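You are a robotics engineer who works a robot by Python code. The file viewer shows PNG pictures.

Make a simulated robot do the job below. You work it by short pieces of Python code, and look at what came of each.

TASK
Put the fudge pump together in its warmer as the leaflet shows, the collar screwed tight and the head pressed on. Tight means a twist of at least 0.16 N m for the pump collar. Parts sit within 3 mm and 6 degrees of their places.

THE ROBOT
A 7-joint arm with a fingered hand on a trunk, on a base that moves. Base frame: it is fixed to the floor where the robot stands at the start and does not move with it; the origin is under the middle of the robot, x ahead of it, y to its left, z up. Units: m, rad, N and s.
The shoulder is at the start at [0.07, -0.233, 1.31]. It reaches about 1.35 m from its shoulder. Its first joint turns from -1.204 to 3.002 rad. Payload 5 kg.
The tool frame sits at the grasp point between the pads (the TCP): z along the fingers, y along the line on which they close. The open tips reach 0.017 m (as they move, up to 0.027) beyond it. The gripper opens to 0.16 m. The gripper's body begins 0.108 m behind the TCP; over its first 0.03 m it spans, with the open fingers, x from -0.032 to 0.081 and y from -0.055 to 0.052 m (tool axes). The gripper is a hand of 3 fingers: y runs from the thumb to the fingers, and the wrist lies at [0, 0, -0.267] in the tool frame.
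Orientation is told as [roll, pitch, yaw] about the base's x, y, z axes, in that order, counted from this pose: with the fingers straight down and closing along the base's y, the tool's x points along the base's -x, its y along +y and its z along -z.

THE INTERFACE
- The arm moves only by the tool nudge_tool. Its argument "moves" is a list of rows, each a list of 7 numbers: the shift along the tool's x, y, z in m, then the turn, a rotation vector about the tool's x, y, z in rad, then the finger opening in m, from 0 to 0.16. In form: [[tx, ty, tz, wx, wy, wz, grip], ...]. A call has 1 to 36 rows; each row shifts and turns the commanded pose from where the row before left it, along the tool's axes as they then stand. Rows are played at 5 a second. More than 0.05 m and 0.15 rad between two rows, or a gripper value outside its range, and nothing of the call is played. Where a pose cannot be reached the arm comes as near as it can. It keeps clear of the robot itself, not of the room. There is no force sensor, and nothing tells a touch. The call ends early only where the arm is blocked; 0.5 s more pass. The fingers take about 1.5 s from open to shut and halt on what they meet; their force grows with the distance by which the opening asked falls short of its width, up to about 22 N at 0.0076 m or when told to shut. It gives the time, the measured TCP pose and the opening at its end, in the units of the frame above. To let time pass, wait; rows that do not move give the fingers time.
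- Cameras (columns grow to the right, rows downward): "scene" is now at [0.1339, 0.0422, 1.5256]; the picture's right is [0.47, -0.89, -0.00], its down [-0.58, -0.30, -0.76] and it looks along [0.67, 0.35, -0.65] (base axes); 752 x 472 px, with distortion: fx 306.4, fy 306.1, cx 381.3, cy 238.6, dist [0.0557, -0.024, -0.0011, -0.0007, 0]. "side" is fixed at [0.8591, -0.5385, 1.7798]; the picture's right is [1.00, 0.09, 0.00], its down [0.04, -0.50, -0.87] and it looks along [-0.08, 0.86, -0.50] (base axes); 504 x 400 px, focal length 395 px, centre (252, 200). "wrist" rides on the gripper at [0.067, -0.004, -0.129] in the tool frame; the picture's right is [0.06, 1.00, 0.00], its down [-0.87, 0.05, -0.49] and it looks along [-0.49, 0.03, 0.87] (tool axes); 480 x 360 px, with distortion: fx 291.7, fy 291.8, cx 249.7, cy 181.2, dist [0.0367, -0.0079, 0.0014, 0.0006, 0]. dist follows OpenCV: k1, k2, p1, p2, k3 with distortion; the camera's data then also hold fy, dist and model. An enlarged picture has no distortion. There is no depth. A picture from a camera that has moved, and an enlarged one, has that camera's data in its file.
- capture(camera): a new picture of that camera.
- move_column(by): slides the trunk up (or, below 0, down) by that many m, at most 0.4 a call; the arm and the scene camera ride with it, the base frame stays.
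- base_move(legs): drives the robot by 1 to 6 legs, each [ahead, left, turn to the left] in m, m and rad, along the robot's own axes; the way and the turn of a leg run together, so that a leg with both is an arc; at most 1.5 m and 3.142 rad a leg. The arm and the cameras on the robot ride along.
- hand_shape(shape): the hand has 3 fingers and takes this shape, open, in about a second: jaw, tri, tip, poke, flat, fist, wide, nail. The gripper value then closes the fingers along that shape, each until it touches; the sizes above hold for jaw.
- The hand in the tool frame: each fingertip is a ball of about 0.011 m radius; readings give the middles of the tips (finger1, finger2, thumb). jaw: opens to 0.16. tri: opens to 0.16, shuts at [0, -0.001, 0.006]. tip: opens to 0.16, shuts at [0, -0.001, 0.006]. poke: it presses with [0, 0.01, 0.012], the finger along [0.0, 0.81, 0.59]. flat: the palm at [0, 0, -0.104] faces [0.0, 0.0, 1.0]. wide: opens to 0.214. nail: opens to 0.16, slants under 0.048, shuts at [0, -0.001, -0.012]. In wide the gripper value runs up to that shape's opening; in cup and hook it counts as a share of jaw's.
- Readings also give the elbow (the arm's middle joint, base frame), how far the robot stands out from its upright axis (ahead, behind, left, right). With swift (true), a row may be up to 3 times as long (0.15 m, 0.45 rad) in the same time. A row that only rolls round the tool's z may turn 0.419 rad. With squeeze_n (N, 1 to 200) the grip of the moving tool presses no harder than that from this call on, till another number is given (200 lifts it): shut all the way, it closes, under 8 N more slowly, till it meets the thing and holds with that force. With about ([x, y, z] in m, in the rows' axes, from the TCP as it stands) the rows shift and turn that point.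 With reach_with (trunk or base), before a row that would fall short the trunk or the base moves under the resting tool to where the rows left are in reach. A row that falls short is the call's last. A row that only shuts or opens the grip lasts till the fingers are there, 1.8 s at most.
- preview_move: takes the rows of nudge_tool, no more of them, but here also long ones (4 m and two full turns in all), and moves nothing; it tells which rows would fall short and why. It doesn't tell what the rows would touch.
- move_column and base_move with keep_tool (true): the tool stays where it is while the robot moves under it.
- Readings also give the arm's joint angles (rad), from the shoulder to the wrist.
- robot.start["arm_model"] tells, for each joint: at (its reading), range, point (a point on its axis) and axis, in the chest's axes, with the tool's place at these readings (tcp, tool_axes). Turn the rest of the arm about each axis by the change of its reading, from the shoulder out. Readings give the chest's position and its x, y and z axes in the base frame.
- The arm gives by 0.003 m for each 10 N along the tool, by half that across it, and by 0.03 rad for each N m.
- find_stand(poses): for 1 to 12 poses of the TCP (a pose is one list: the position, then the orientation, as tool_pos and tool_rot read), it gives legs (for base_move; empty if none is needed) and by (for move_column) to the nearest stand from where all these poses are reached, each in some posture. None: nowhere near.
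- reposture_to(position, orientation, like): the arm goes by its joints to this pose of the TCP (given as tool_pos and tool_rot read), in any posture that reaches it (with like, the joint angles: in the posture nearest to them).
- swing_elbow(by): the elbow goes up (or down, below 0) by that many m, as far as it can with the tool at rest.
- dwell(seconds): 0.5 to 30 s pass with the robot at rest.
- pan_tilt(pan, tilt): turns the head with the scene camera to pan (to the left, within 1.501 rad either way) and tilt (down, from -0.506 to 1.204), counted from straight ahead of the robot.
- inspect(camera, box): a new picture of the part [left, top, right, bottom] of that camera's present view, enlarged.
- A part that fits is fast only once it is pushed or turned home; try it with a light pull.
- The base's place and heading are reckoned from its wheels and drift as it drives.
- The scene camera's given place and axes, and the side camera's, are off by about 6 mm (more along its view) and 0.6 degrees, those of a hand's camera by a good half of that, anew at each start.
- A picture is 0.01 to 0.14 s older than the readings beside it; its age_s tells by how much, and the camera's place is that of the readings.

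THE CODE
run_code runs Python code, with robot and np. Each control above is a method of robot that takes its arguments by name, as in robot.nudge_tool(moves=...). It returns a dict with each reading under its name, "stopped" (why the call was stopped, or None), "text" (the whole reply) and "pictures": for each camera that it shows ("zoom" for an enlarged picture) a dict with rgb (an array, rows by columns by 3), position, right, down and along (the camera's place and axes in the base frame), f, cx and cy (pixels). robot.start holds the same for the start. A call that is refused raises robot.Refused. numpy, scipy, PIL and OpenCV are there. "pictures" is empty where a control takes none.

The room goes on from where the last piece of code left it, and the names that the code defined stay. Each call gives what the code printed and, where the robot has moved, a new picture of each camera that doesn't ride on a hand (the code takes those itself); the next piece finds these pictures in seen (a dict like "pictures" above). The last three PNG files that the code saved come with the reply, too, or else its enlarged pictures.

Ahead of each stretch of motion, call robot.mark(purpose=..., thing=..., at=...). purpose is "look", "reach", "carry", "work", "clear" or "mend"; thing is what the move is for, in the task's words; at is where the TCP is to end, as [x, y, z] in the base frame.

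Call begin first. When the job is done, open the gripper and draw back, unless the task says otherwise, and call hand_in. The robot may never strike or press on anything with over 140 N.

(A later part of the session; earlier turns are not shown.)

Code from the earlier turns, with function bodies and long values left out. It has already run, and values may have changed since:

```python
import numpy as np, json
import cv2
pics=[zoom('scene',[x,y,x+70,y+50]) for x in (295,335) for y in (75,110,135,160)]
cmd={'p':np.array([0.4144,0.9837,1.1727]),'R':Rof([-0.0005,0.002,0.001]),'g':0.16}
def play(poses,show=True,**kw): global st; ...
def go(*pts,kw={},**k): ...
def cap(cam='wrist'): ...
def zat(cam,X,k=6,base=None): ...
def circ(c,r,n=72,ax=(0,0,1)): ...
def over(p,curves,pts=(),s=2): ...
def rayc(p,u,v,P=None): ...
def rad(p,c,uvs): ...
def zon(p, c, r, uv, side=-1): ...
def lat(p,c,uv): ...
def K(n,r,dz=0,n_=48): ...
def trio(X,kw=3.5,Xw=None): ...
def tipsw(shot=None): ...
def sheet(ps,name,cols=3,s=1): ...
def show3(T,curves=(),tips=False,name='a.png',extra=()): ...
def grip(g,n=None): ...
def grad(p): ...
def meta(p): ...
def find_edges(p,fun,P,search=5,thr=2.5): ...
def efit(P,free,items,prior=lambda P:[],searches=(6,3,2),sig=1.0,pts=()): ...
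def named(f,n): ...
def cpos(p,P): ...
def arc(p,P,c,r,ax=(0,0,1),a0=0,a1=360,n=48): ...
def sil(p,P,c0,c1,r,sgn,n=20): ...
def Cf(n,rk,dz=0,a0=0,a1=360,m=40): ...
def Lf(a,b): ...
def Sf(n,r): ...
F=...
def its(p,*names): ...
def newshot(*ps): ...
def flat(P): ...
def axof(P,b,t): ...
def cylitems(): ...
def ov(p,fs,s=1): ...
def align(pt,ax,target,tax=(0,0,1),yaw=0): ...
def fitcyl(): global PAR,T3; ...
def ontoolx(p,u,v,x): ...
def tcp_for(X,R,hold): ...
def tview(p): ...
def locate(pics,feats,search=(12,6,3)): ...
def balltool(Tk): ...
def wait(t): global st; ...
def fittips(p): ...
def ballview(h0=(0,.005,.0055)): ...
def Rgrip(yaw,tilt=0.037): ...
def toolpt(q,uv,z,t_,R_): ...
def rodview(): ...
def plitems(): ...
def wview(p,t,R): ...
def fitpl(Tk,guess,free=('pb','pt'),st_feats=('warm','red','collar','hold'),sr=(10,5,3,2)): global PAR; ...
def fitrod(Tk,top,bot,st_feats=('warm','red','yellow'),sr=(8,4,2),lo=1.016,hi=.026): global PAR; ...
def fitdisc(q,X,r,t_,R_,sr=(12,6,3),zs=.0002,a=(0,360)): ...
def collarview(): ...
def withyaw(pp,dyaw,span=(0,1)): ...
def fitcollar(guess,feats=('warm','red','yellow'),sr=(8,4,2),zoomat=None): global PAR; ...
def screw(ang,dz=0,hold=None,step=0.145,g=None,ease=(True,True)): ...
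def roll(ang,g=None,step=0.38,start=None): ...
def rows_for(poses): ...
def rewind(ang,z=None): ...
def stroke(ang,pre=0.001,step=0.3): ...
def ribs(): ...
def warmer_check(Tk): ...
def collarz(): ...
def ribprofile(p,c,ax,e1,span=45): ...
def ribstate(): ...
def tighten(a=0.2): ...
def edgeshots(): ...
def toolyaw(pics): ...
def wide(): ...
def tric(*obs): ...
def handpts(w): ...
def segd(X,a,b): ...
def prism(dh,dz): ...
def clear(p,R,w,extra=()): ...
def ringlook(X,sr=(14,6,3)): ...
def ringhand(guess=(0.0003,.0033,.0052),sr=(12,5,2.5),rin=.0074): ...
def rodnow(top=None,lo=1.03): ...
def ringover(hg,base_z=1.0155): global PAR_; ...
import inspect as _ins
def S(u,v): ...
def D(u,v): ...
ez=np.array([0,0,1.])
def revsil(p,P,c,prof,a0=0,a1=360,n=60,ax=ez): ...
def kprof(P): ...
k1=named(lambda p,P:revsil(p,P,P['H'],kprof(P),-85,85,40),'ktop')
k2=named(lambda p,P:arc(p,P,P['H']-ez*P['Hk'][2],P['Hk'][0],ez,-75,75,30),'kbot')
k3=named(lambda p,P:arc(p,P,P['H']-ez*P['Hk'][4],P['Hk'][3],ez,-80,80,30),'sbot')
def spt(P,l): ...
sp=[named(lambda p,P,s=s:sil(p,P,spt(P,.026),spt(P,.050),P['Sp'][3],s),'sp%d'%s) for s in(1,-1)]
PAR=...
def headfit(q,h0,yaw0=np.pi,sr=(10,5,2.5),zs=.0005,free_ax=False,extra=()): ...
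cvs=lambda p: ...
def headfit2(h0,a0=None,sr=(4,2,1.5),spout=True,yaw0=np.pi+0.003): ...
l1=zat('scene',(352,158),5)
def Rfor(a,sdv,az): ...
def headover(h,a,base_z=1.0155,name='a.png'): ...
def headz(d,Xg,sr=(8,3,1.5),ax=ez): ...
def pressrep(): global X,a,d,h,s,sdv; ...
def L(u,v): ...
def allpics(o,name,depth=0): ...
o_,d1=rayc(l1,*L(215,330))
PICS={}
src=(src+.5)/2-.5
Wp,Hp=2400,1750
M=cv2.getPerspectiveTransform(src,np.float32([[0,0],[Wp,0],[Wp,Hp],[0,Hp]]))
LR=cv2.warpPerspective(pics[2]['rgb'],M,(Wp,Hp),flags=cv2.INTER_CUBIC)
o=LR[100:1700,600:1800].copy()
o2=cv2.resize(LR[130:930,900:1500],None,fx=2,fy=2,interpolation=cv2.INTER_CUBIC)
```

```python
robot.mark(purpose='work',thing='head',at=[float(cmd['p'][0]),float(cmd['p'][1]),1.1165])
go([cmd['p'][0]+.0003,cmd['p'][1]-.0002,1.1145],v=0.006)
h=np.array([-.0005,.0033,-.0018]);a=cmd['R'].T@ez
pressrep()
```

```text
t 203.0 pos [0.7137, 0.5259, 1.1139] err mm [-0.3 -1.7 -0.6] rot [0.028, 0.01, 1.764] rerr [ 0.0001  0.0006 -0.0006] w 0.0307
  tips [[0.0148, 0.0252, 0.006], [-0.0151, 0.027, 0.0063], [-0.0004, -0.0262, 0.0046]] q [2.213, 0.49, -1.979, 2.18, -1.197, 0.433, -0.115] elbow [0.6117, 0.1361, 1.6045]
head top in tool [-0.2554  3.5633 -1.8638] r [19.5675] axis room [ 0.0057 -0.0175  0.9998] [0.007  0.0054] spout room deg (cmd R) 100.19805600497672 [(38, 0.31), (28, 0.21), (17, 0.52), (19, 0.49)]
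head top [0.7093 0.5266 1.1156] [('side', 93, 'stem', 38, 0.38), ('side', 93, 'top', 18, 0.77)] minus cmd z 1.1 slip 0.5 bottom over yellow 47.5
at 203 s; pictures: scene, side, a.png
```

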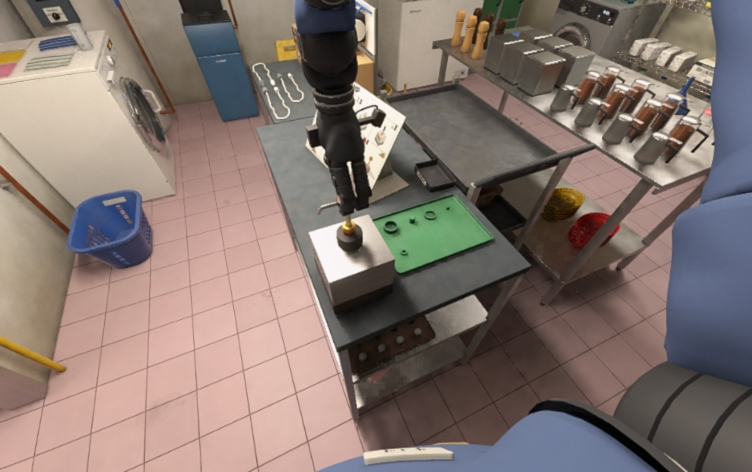

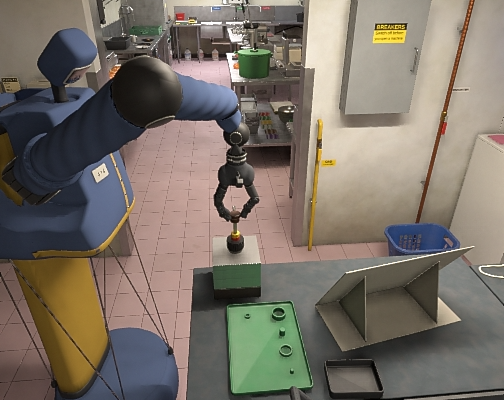

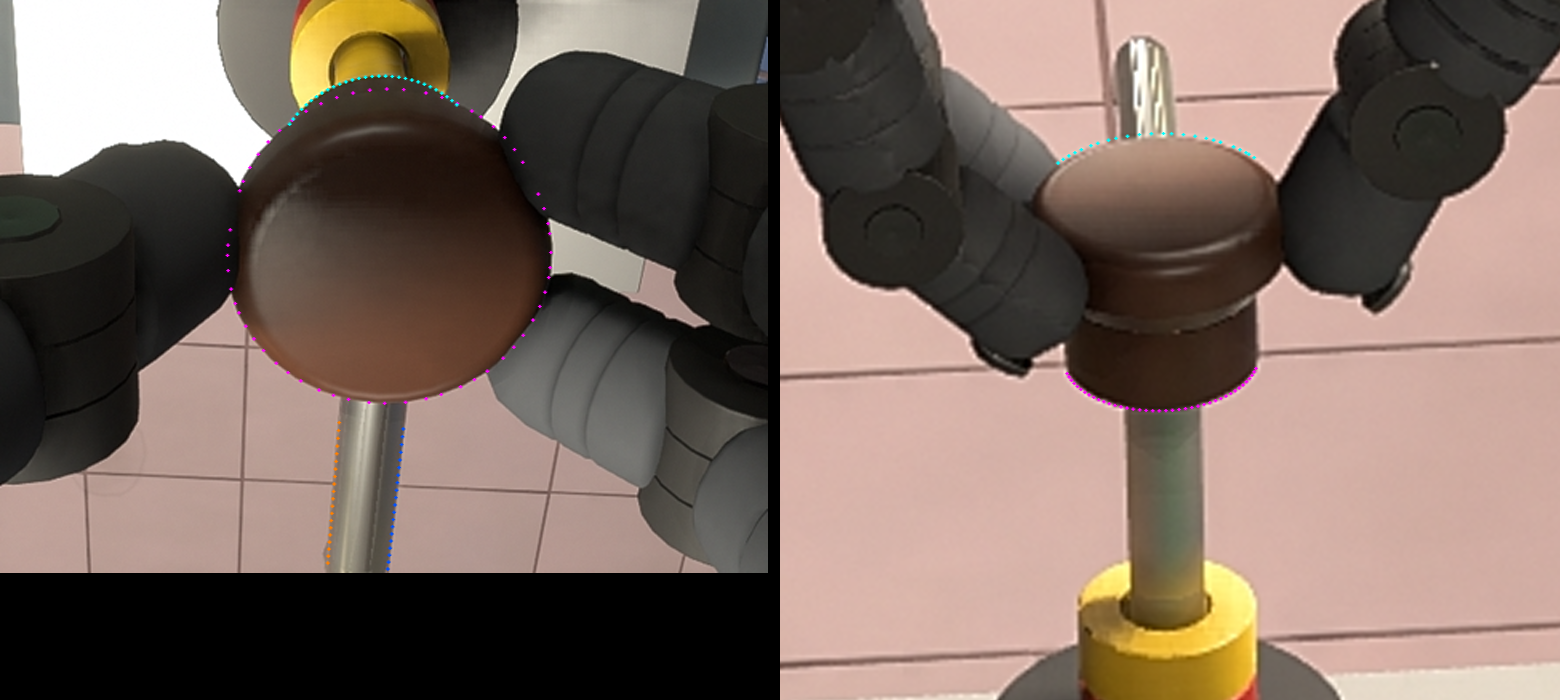

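```python
robot.mark(purpose='work',thing='head',at=[0.7136,0.5277,1.089])
go([0.7136,0.5277,1.0935],[0.7136,0.5277,1.0890],v=0.006,blend=0.001)
h=np.array([-.0005,.0033,-.002]);a=cmd['R'].T@ez
pressrep()
```

```text
t 204.9 pos [0.7123, 0.5273, 1.0922] err mm [-1.3 -0.4  3.2] rot [0.026, 0.013, 1.764] rerr [-0.0024 -0.0019 -0.0005] w 0.0305
  tips [[0.0148, 0.0252, 0.006], [-0.0151, 0.027, 0.0063], [0.0005, -0.0248, 0.0046]] q [2.18, 0.487, -1.99, 2.187, -1.189, 0.391, -0.108] elbow [0.6223, 0.1374, 1.5908]
head top in tool [ 0.2626  3.4679 -2.9707] r [19.4267] axis room [ 0.0197 -0.024   0.9995] [0.0078 0.0033] spout room deg (cmd R) 100.46538562971101 [(35, 0.37), (25, 0.21), (16, 0.62), (18, 0.53)]
head top [0.7087 0.5266 1.093 ] [('side', 94, 'stem', 39, 0.39), ('side', 94, 'top', 19, 0.79)] minus cmd z 4.0 slip 1.6 bottom over yellow 24.9
at 205 s; pictures: scene, side, a.png
```

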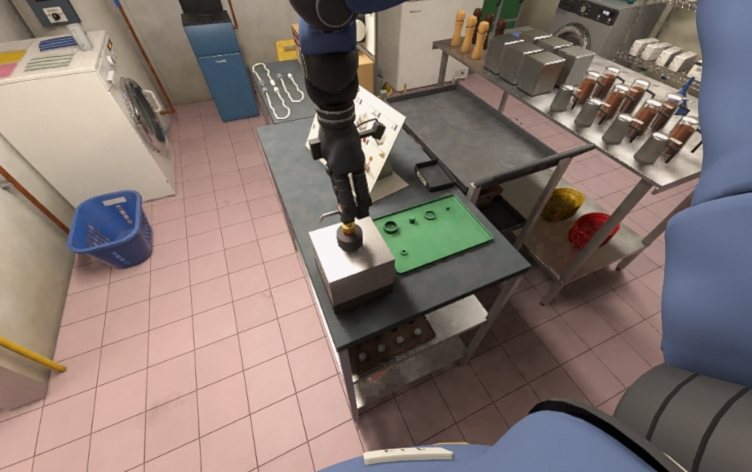

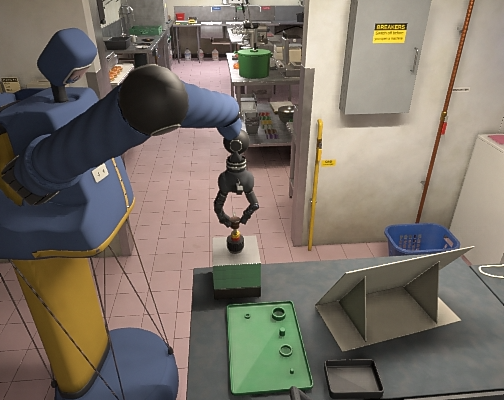

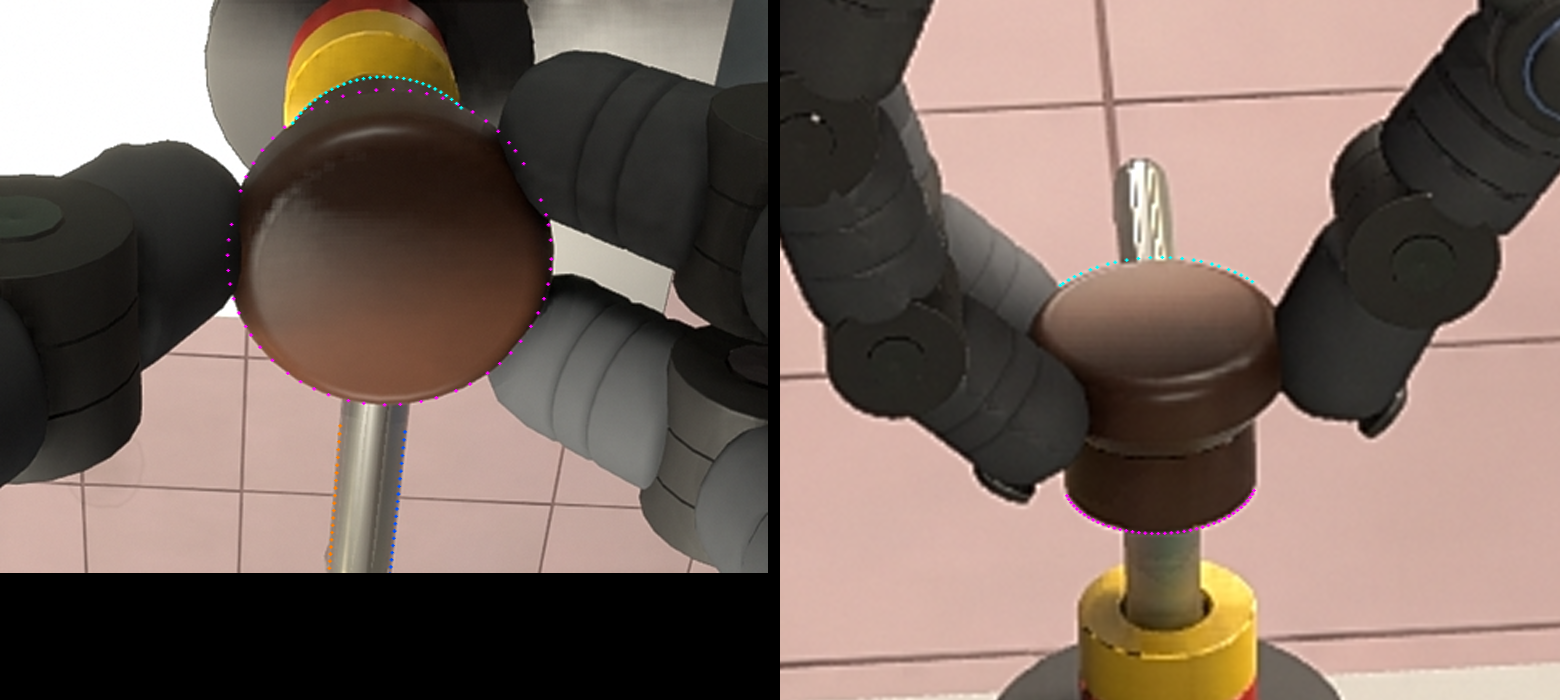

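```python
pe=np.array([0.700,0.500,1.235])
robot.mark(purpose='clear',thing='head',at=[float(v) for v in pe])
p0=cmd['p'].copy()
play([(p0+[0,0,.0012],cmd['R'],cmd['g']),(p0+[0,0,.0012],cmd['R'],0.052)])
go(p0+[0,0,0.06],pe,v=0.03,g=0.07,blend=0.03)
C=np.array([.709,.535,1.05])
s=zat('scene',C,6);d=zat('side',C,6);w=cap('wrist')
sheet([over(s,[],s=2)[:,350:1150],over(d,[],s=2.3)[:,180:980],over(w,[],s=1.6)],'a.png',2)
```

```text
t 206.2 pos [0.7128, 0.5273, 1.0918] err mm [-0.8 -0.4  1.6] rot [0.028, 0.012, 1.763] rerr [-0.0018  0.0002 -0.0016] w 0.0523
  tips [[0.0148, 0.0358, 0.0064], [-0.0148, 0.0356, 0.0061], [0.0005, -0.0384, 0.0051]] q [2.178, 0.487, -1.99, 2.187, -1.189, 0.391, -0.108] elbow [0.6222, 0.1393, 1.5906]
t 208.1 pos [0.6997, 0.4991, 1.2364] err mm [-0.3 -0.9  1.4] rot [0.026, 0.013, 1.764] rerr [-0.0024 -0.0019 -0.0005] w 0.0689
  tips [[0.0149, 0.0451, 0.0056], [-0.0147, 0.0444, 0.006], [-0.0007, -0.0463, 0.0051]] q [2.431, 0.536, -1.984, 2.155, -1.234, 0.656, -0.194] elbow [0.531, 0.1115, 1.6821]
at 208 s; pictures: scene, side, a.png
```

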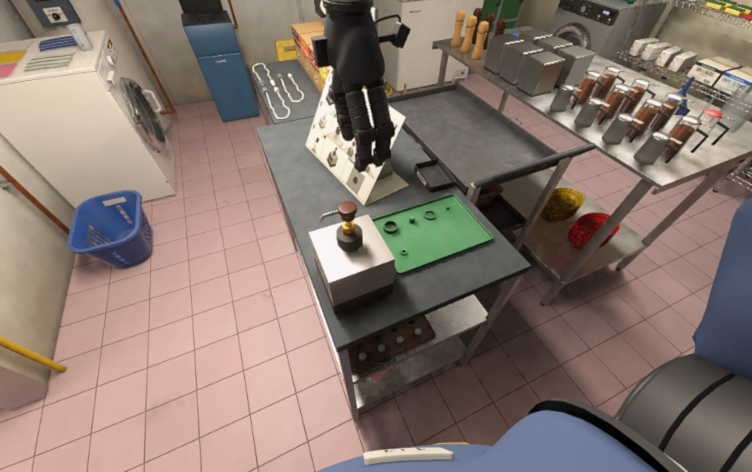

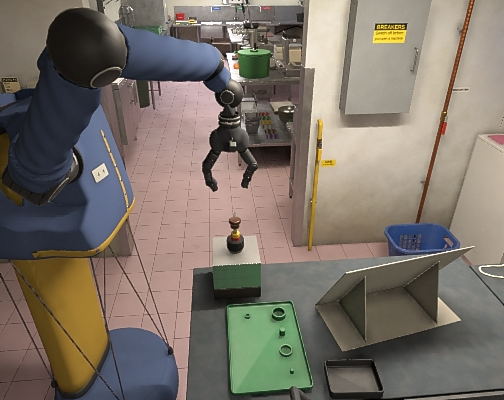

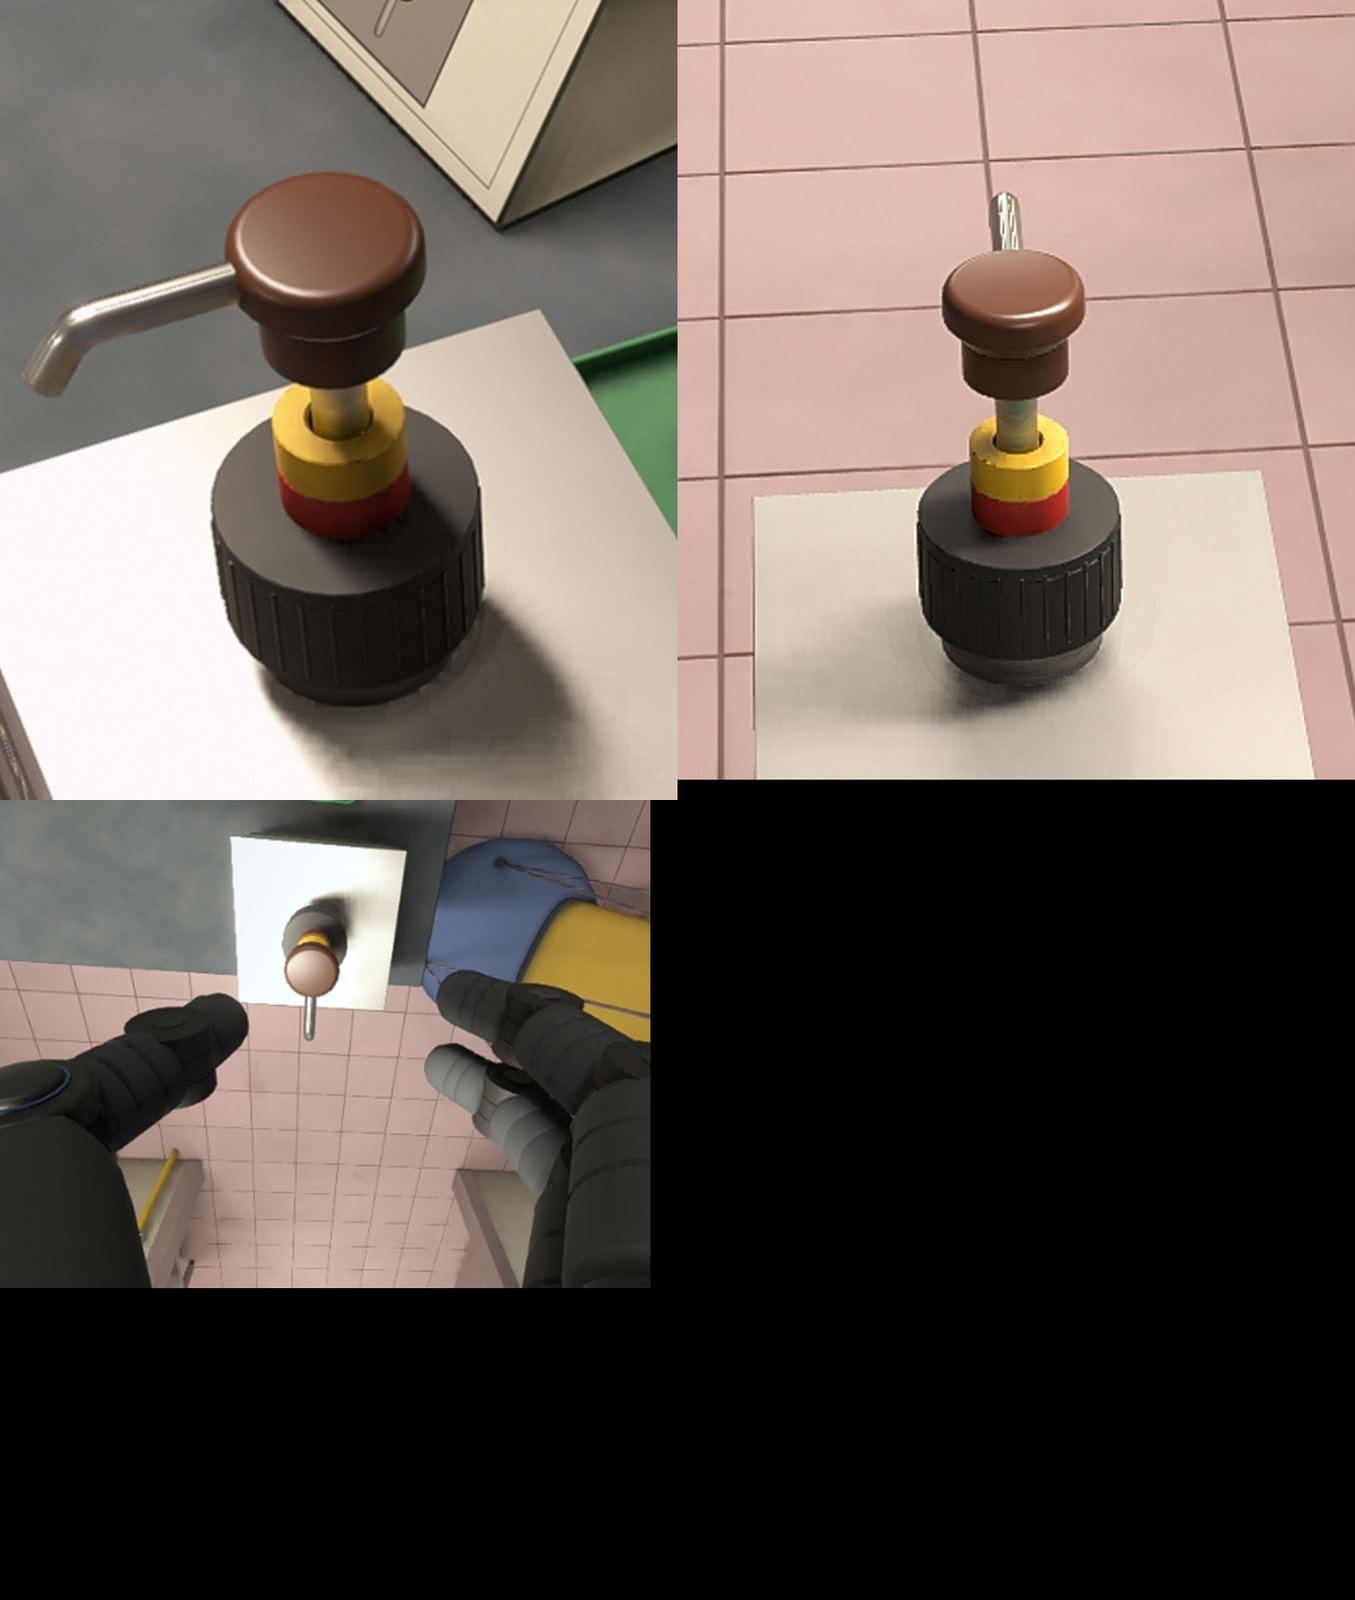

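```python
sw=zat('scene',np.array([0.74,0.48,0.95]),3)
PAR,sd,info=efit(PAR,newshot(sw),its(sw,'warm','hold'),searches=(6,3));print(info)
Q=dict(PAR);Q['H']=np.array([.709,.5265,1.0935]);Q['Sp']=np.array([np.radians(100.3),-.0075,0.,.0042]);Q['Y']=np.array([.709,.5263,1.039]);Q['Rr']=np.array([.709,.5263,1.0155])
Q0={k:Q[k].copy() for k in('Sp','Hk')}
fy=[named(lambda p,P:arc(p,P,P['Y']-ez*.0004,.014,ez,-110,110,40),'ytop'),named(lambda p,P:arc(p,P,P['Rr'],.014,ez,-70,70,30),'rbot')]
hf=[k1,k2,k3]+sp
Q,sd,info=efit(Q,['H','Sp','Y','Rr'],[(p,f) for p in(s,d) for f in hf+fy],prior=lambda P:[(P['Sp']-Q0['Sp'])/np.array([.2,.001,.005,.0005])],searches=(6,3,2))
print(info);print('head',Q['H'],'spout deg',np.degrees(Q['Sp'][0]),'yellow top',Q['Y'],'red bottom',Q['Rr'])
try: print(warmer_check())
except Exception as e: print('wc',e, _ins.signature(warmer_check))
cc=lambda p:[f(p,Q) for f in hf+fy]+[circ([.709,.5262,1.0155],.0287,60)]+[f(p,Q) for f in F['warm']]
sheet([over(s,cc(s),s=2)[:,350:1150],over(d,cc(d),s=2.3)[:,180:980]],'a.png',2)
```

```text
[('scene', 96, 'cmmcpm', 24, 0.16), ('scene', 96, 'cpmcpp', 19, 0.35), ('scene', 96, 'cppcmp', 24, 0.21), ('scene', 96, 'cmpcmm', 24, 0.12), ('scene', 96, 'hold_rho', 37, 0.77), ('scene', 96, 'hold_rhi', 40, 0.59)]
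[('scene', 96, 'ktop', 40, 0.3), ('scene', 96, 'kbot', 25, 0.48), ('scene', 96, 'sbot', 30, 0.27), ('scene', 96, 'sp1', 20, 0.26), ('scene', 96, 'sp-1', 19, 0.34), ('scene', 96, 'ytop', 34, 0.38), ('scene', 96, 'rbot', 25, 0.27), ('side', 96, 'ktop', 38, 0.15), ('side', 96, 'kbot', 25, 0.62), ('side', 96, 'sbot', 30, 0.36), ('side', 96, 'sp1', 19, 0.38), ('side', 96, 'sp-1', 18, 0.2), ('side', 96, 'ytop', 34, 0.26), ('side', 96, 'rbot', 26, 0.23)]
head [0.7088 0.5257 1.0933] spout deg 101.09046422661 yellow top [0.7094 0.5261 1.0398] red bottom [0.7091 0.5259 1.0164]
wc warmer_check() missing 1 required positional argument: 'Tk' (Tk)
at 208 s; pictures: a.png
```

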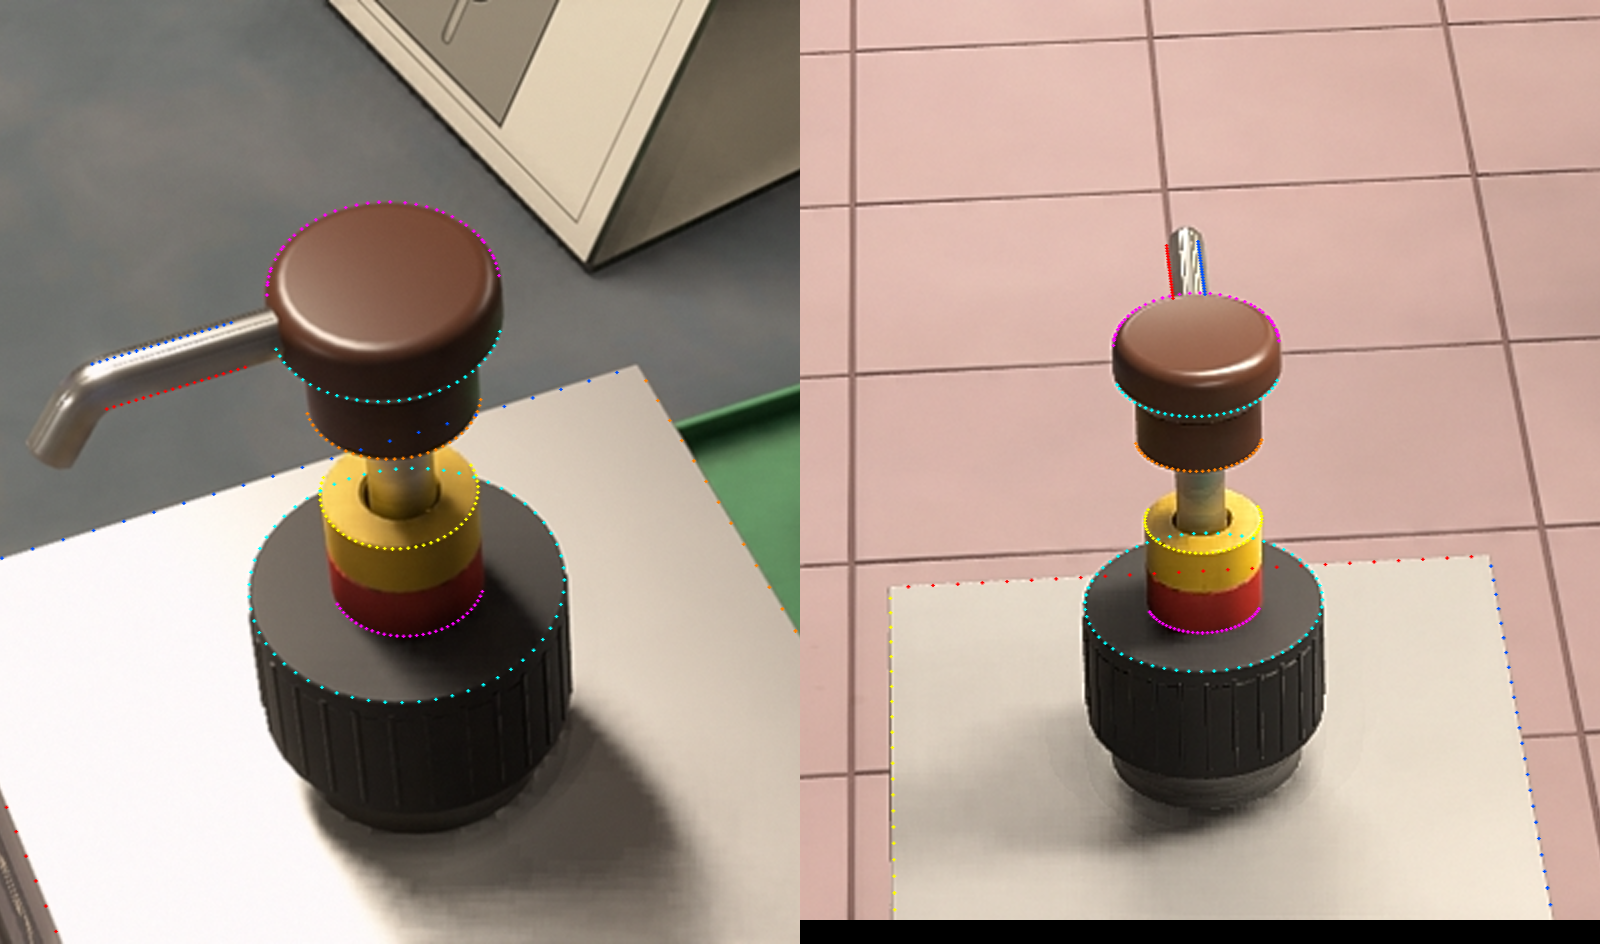

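Request:
hand_in()

```text
Handed in.
```

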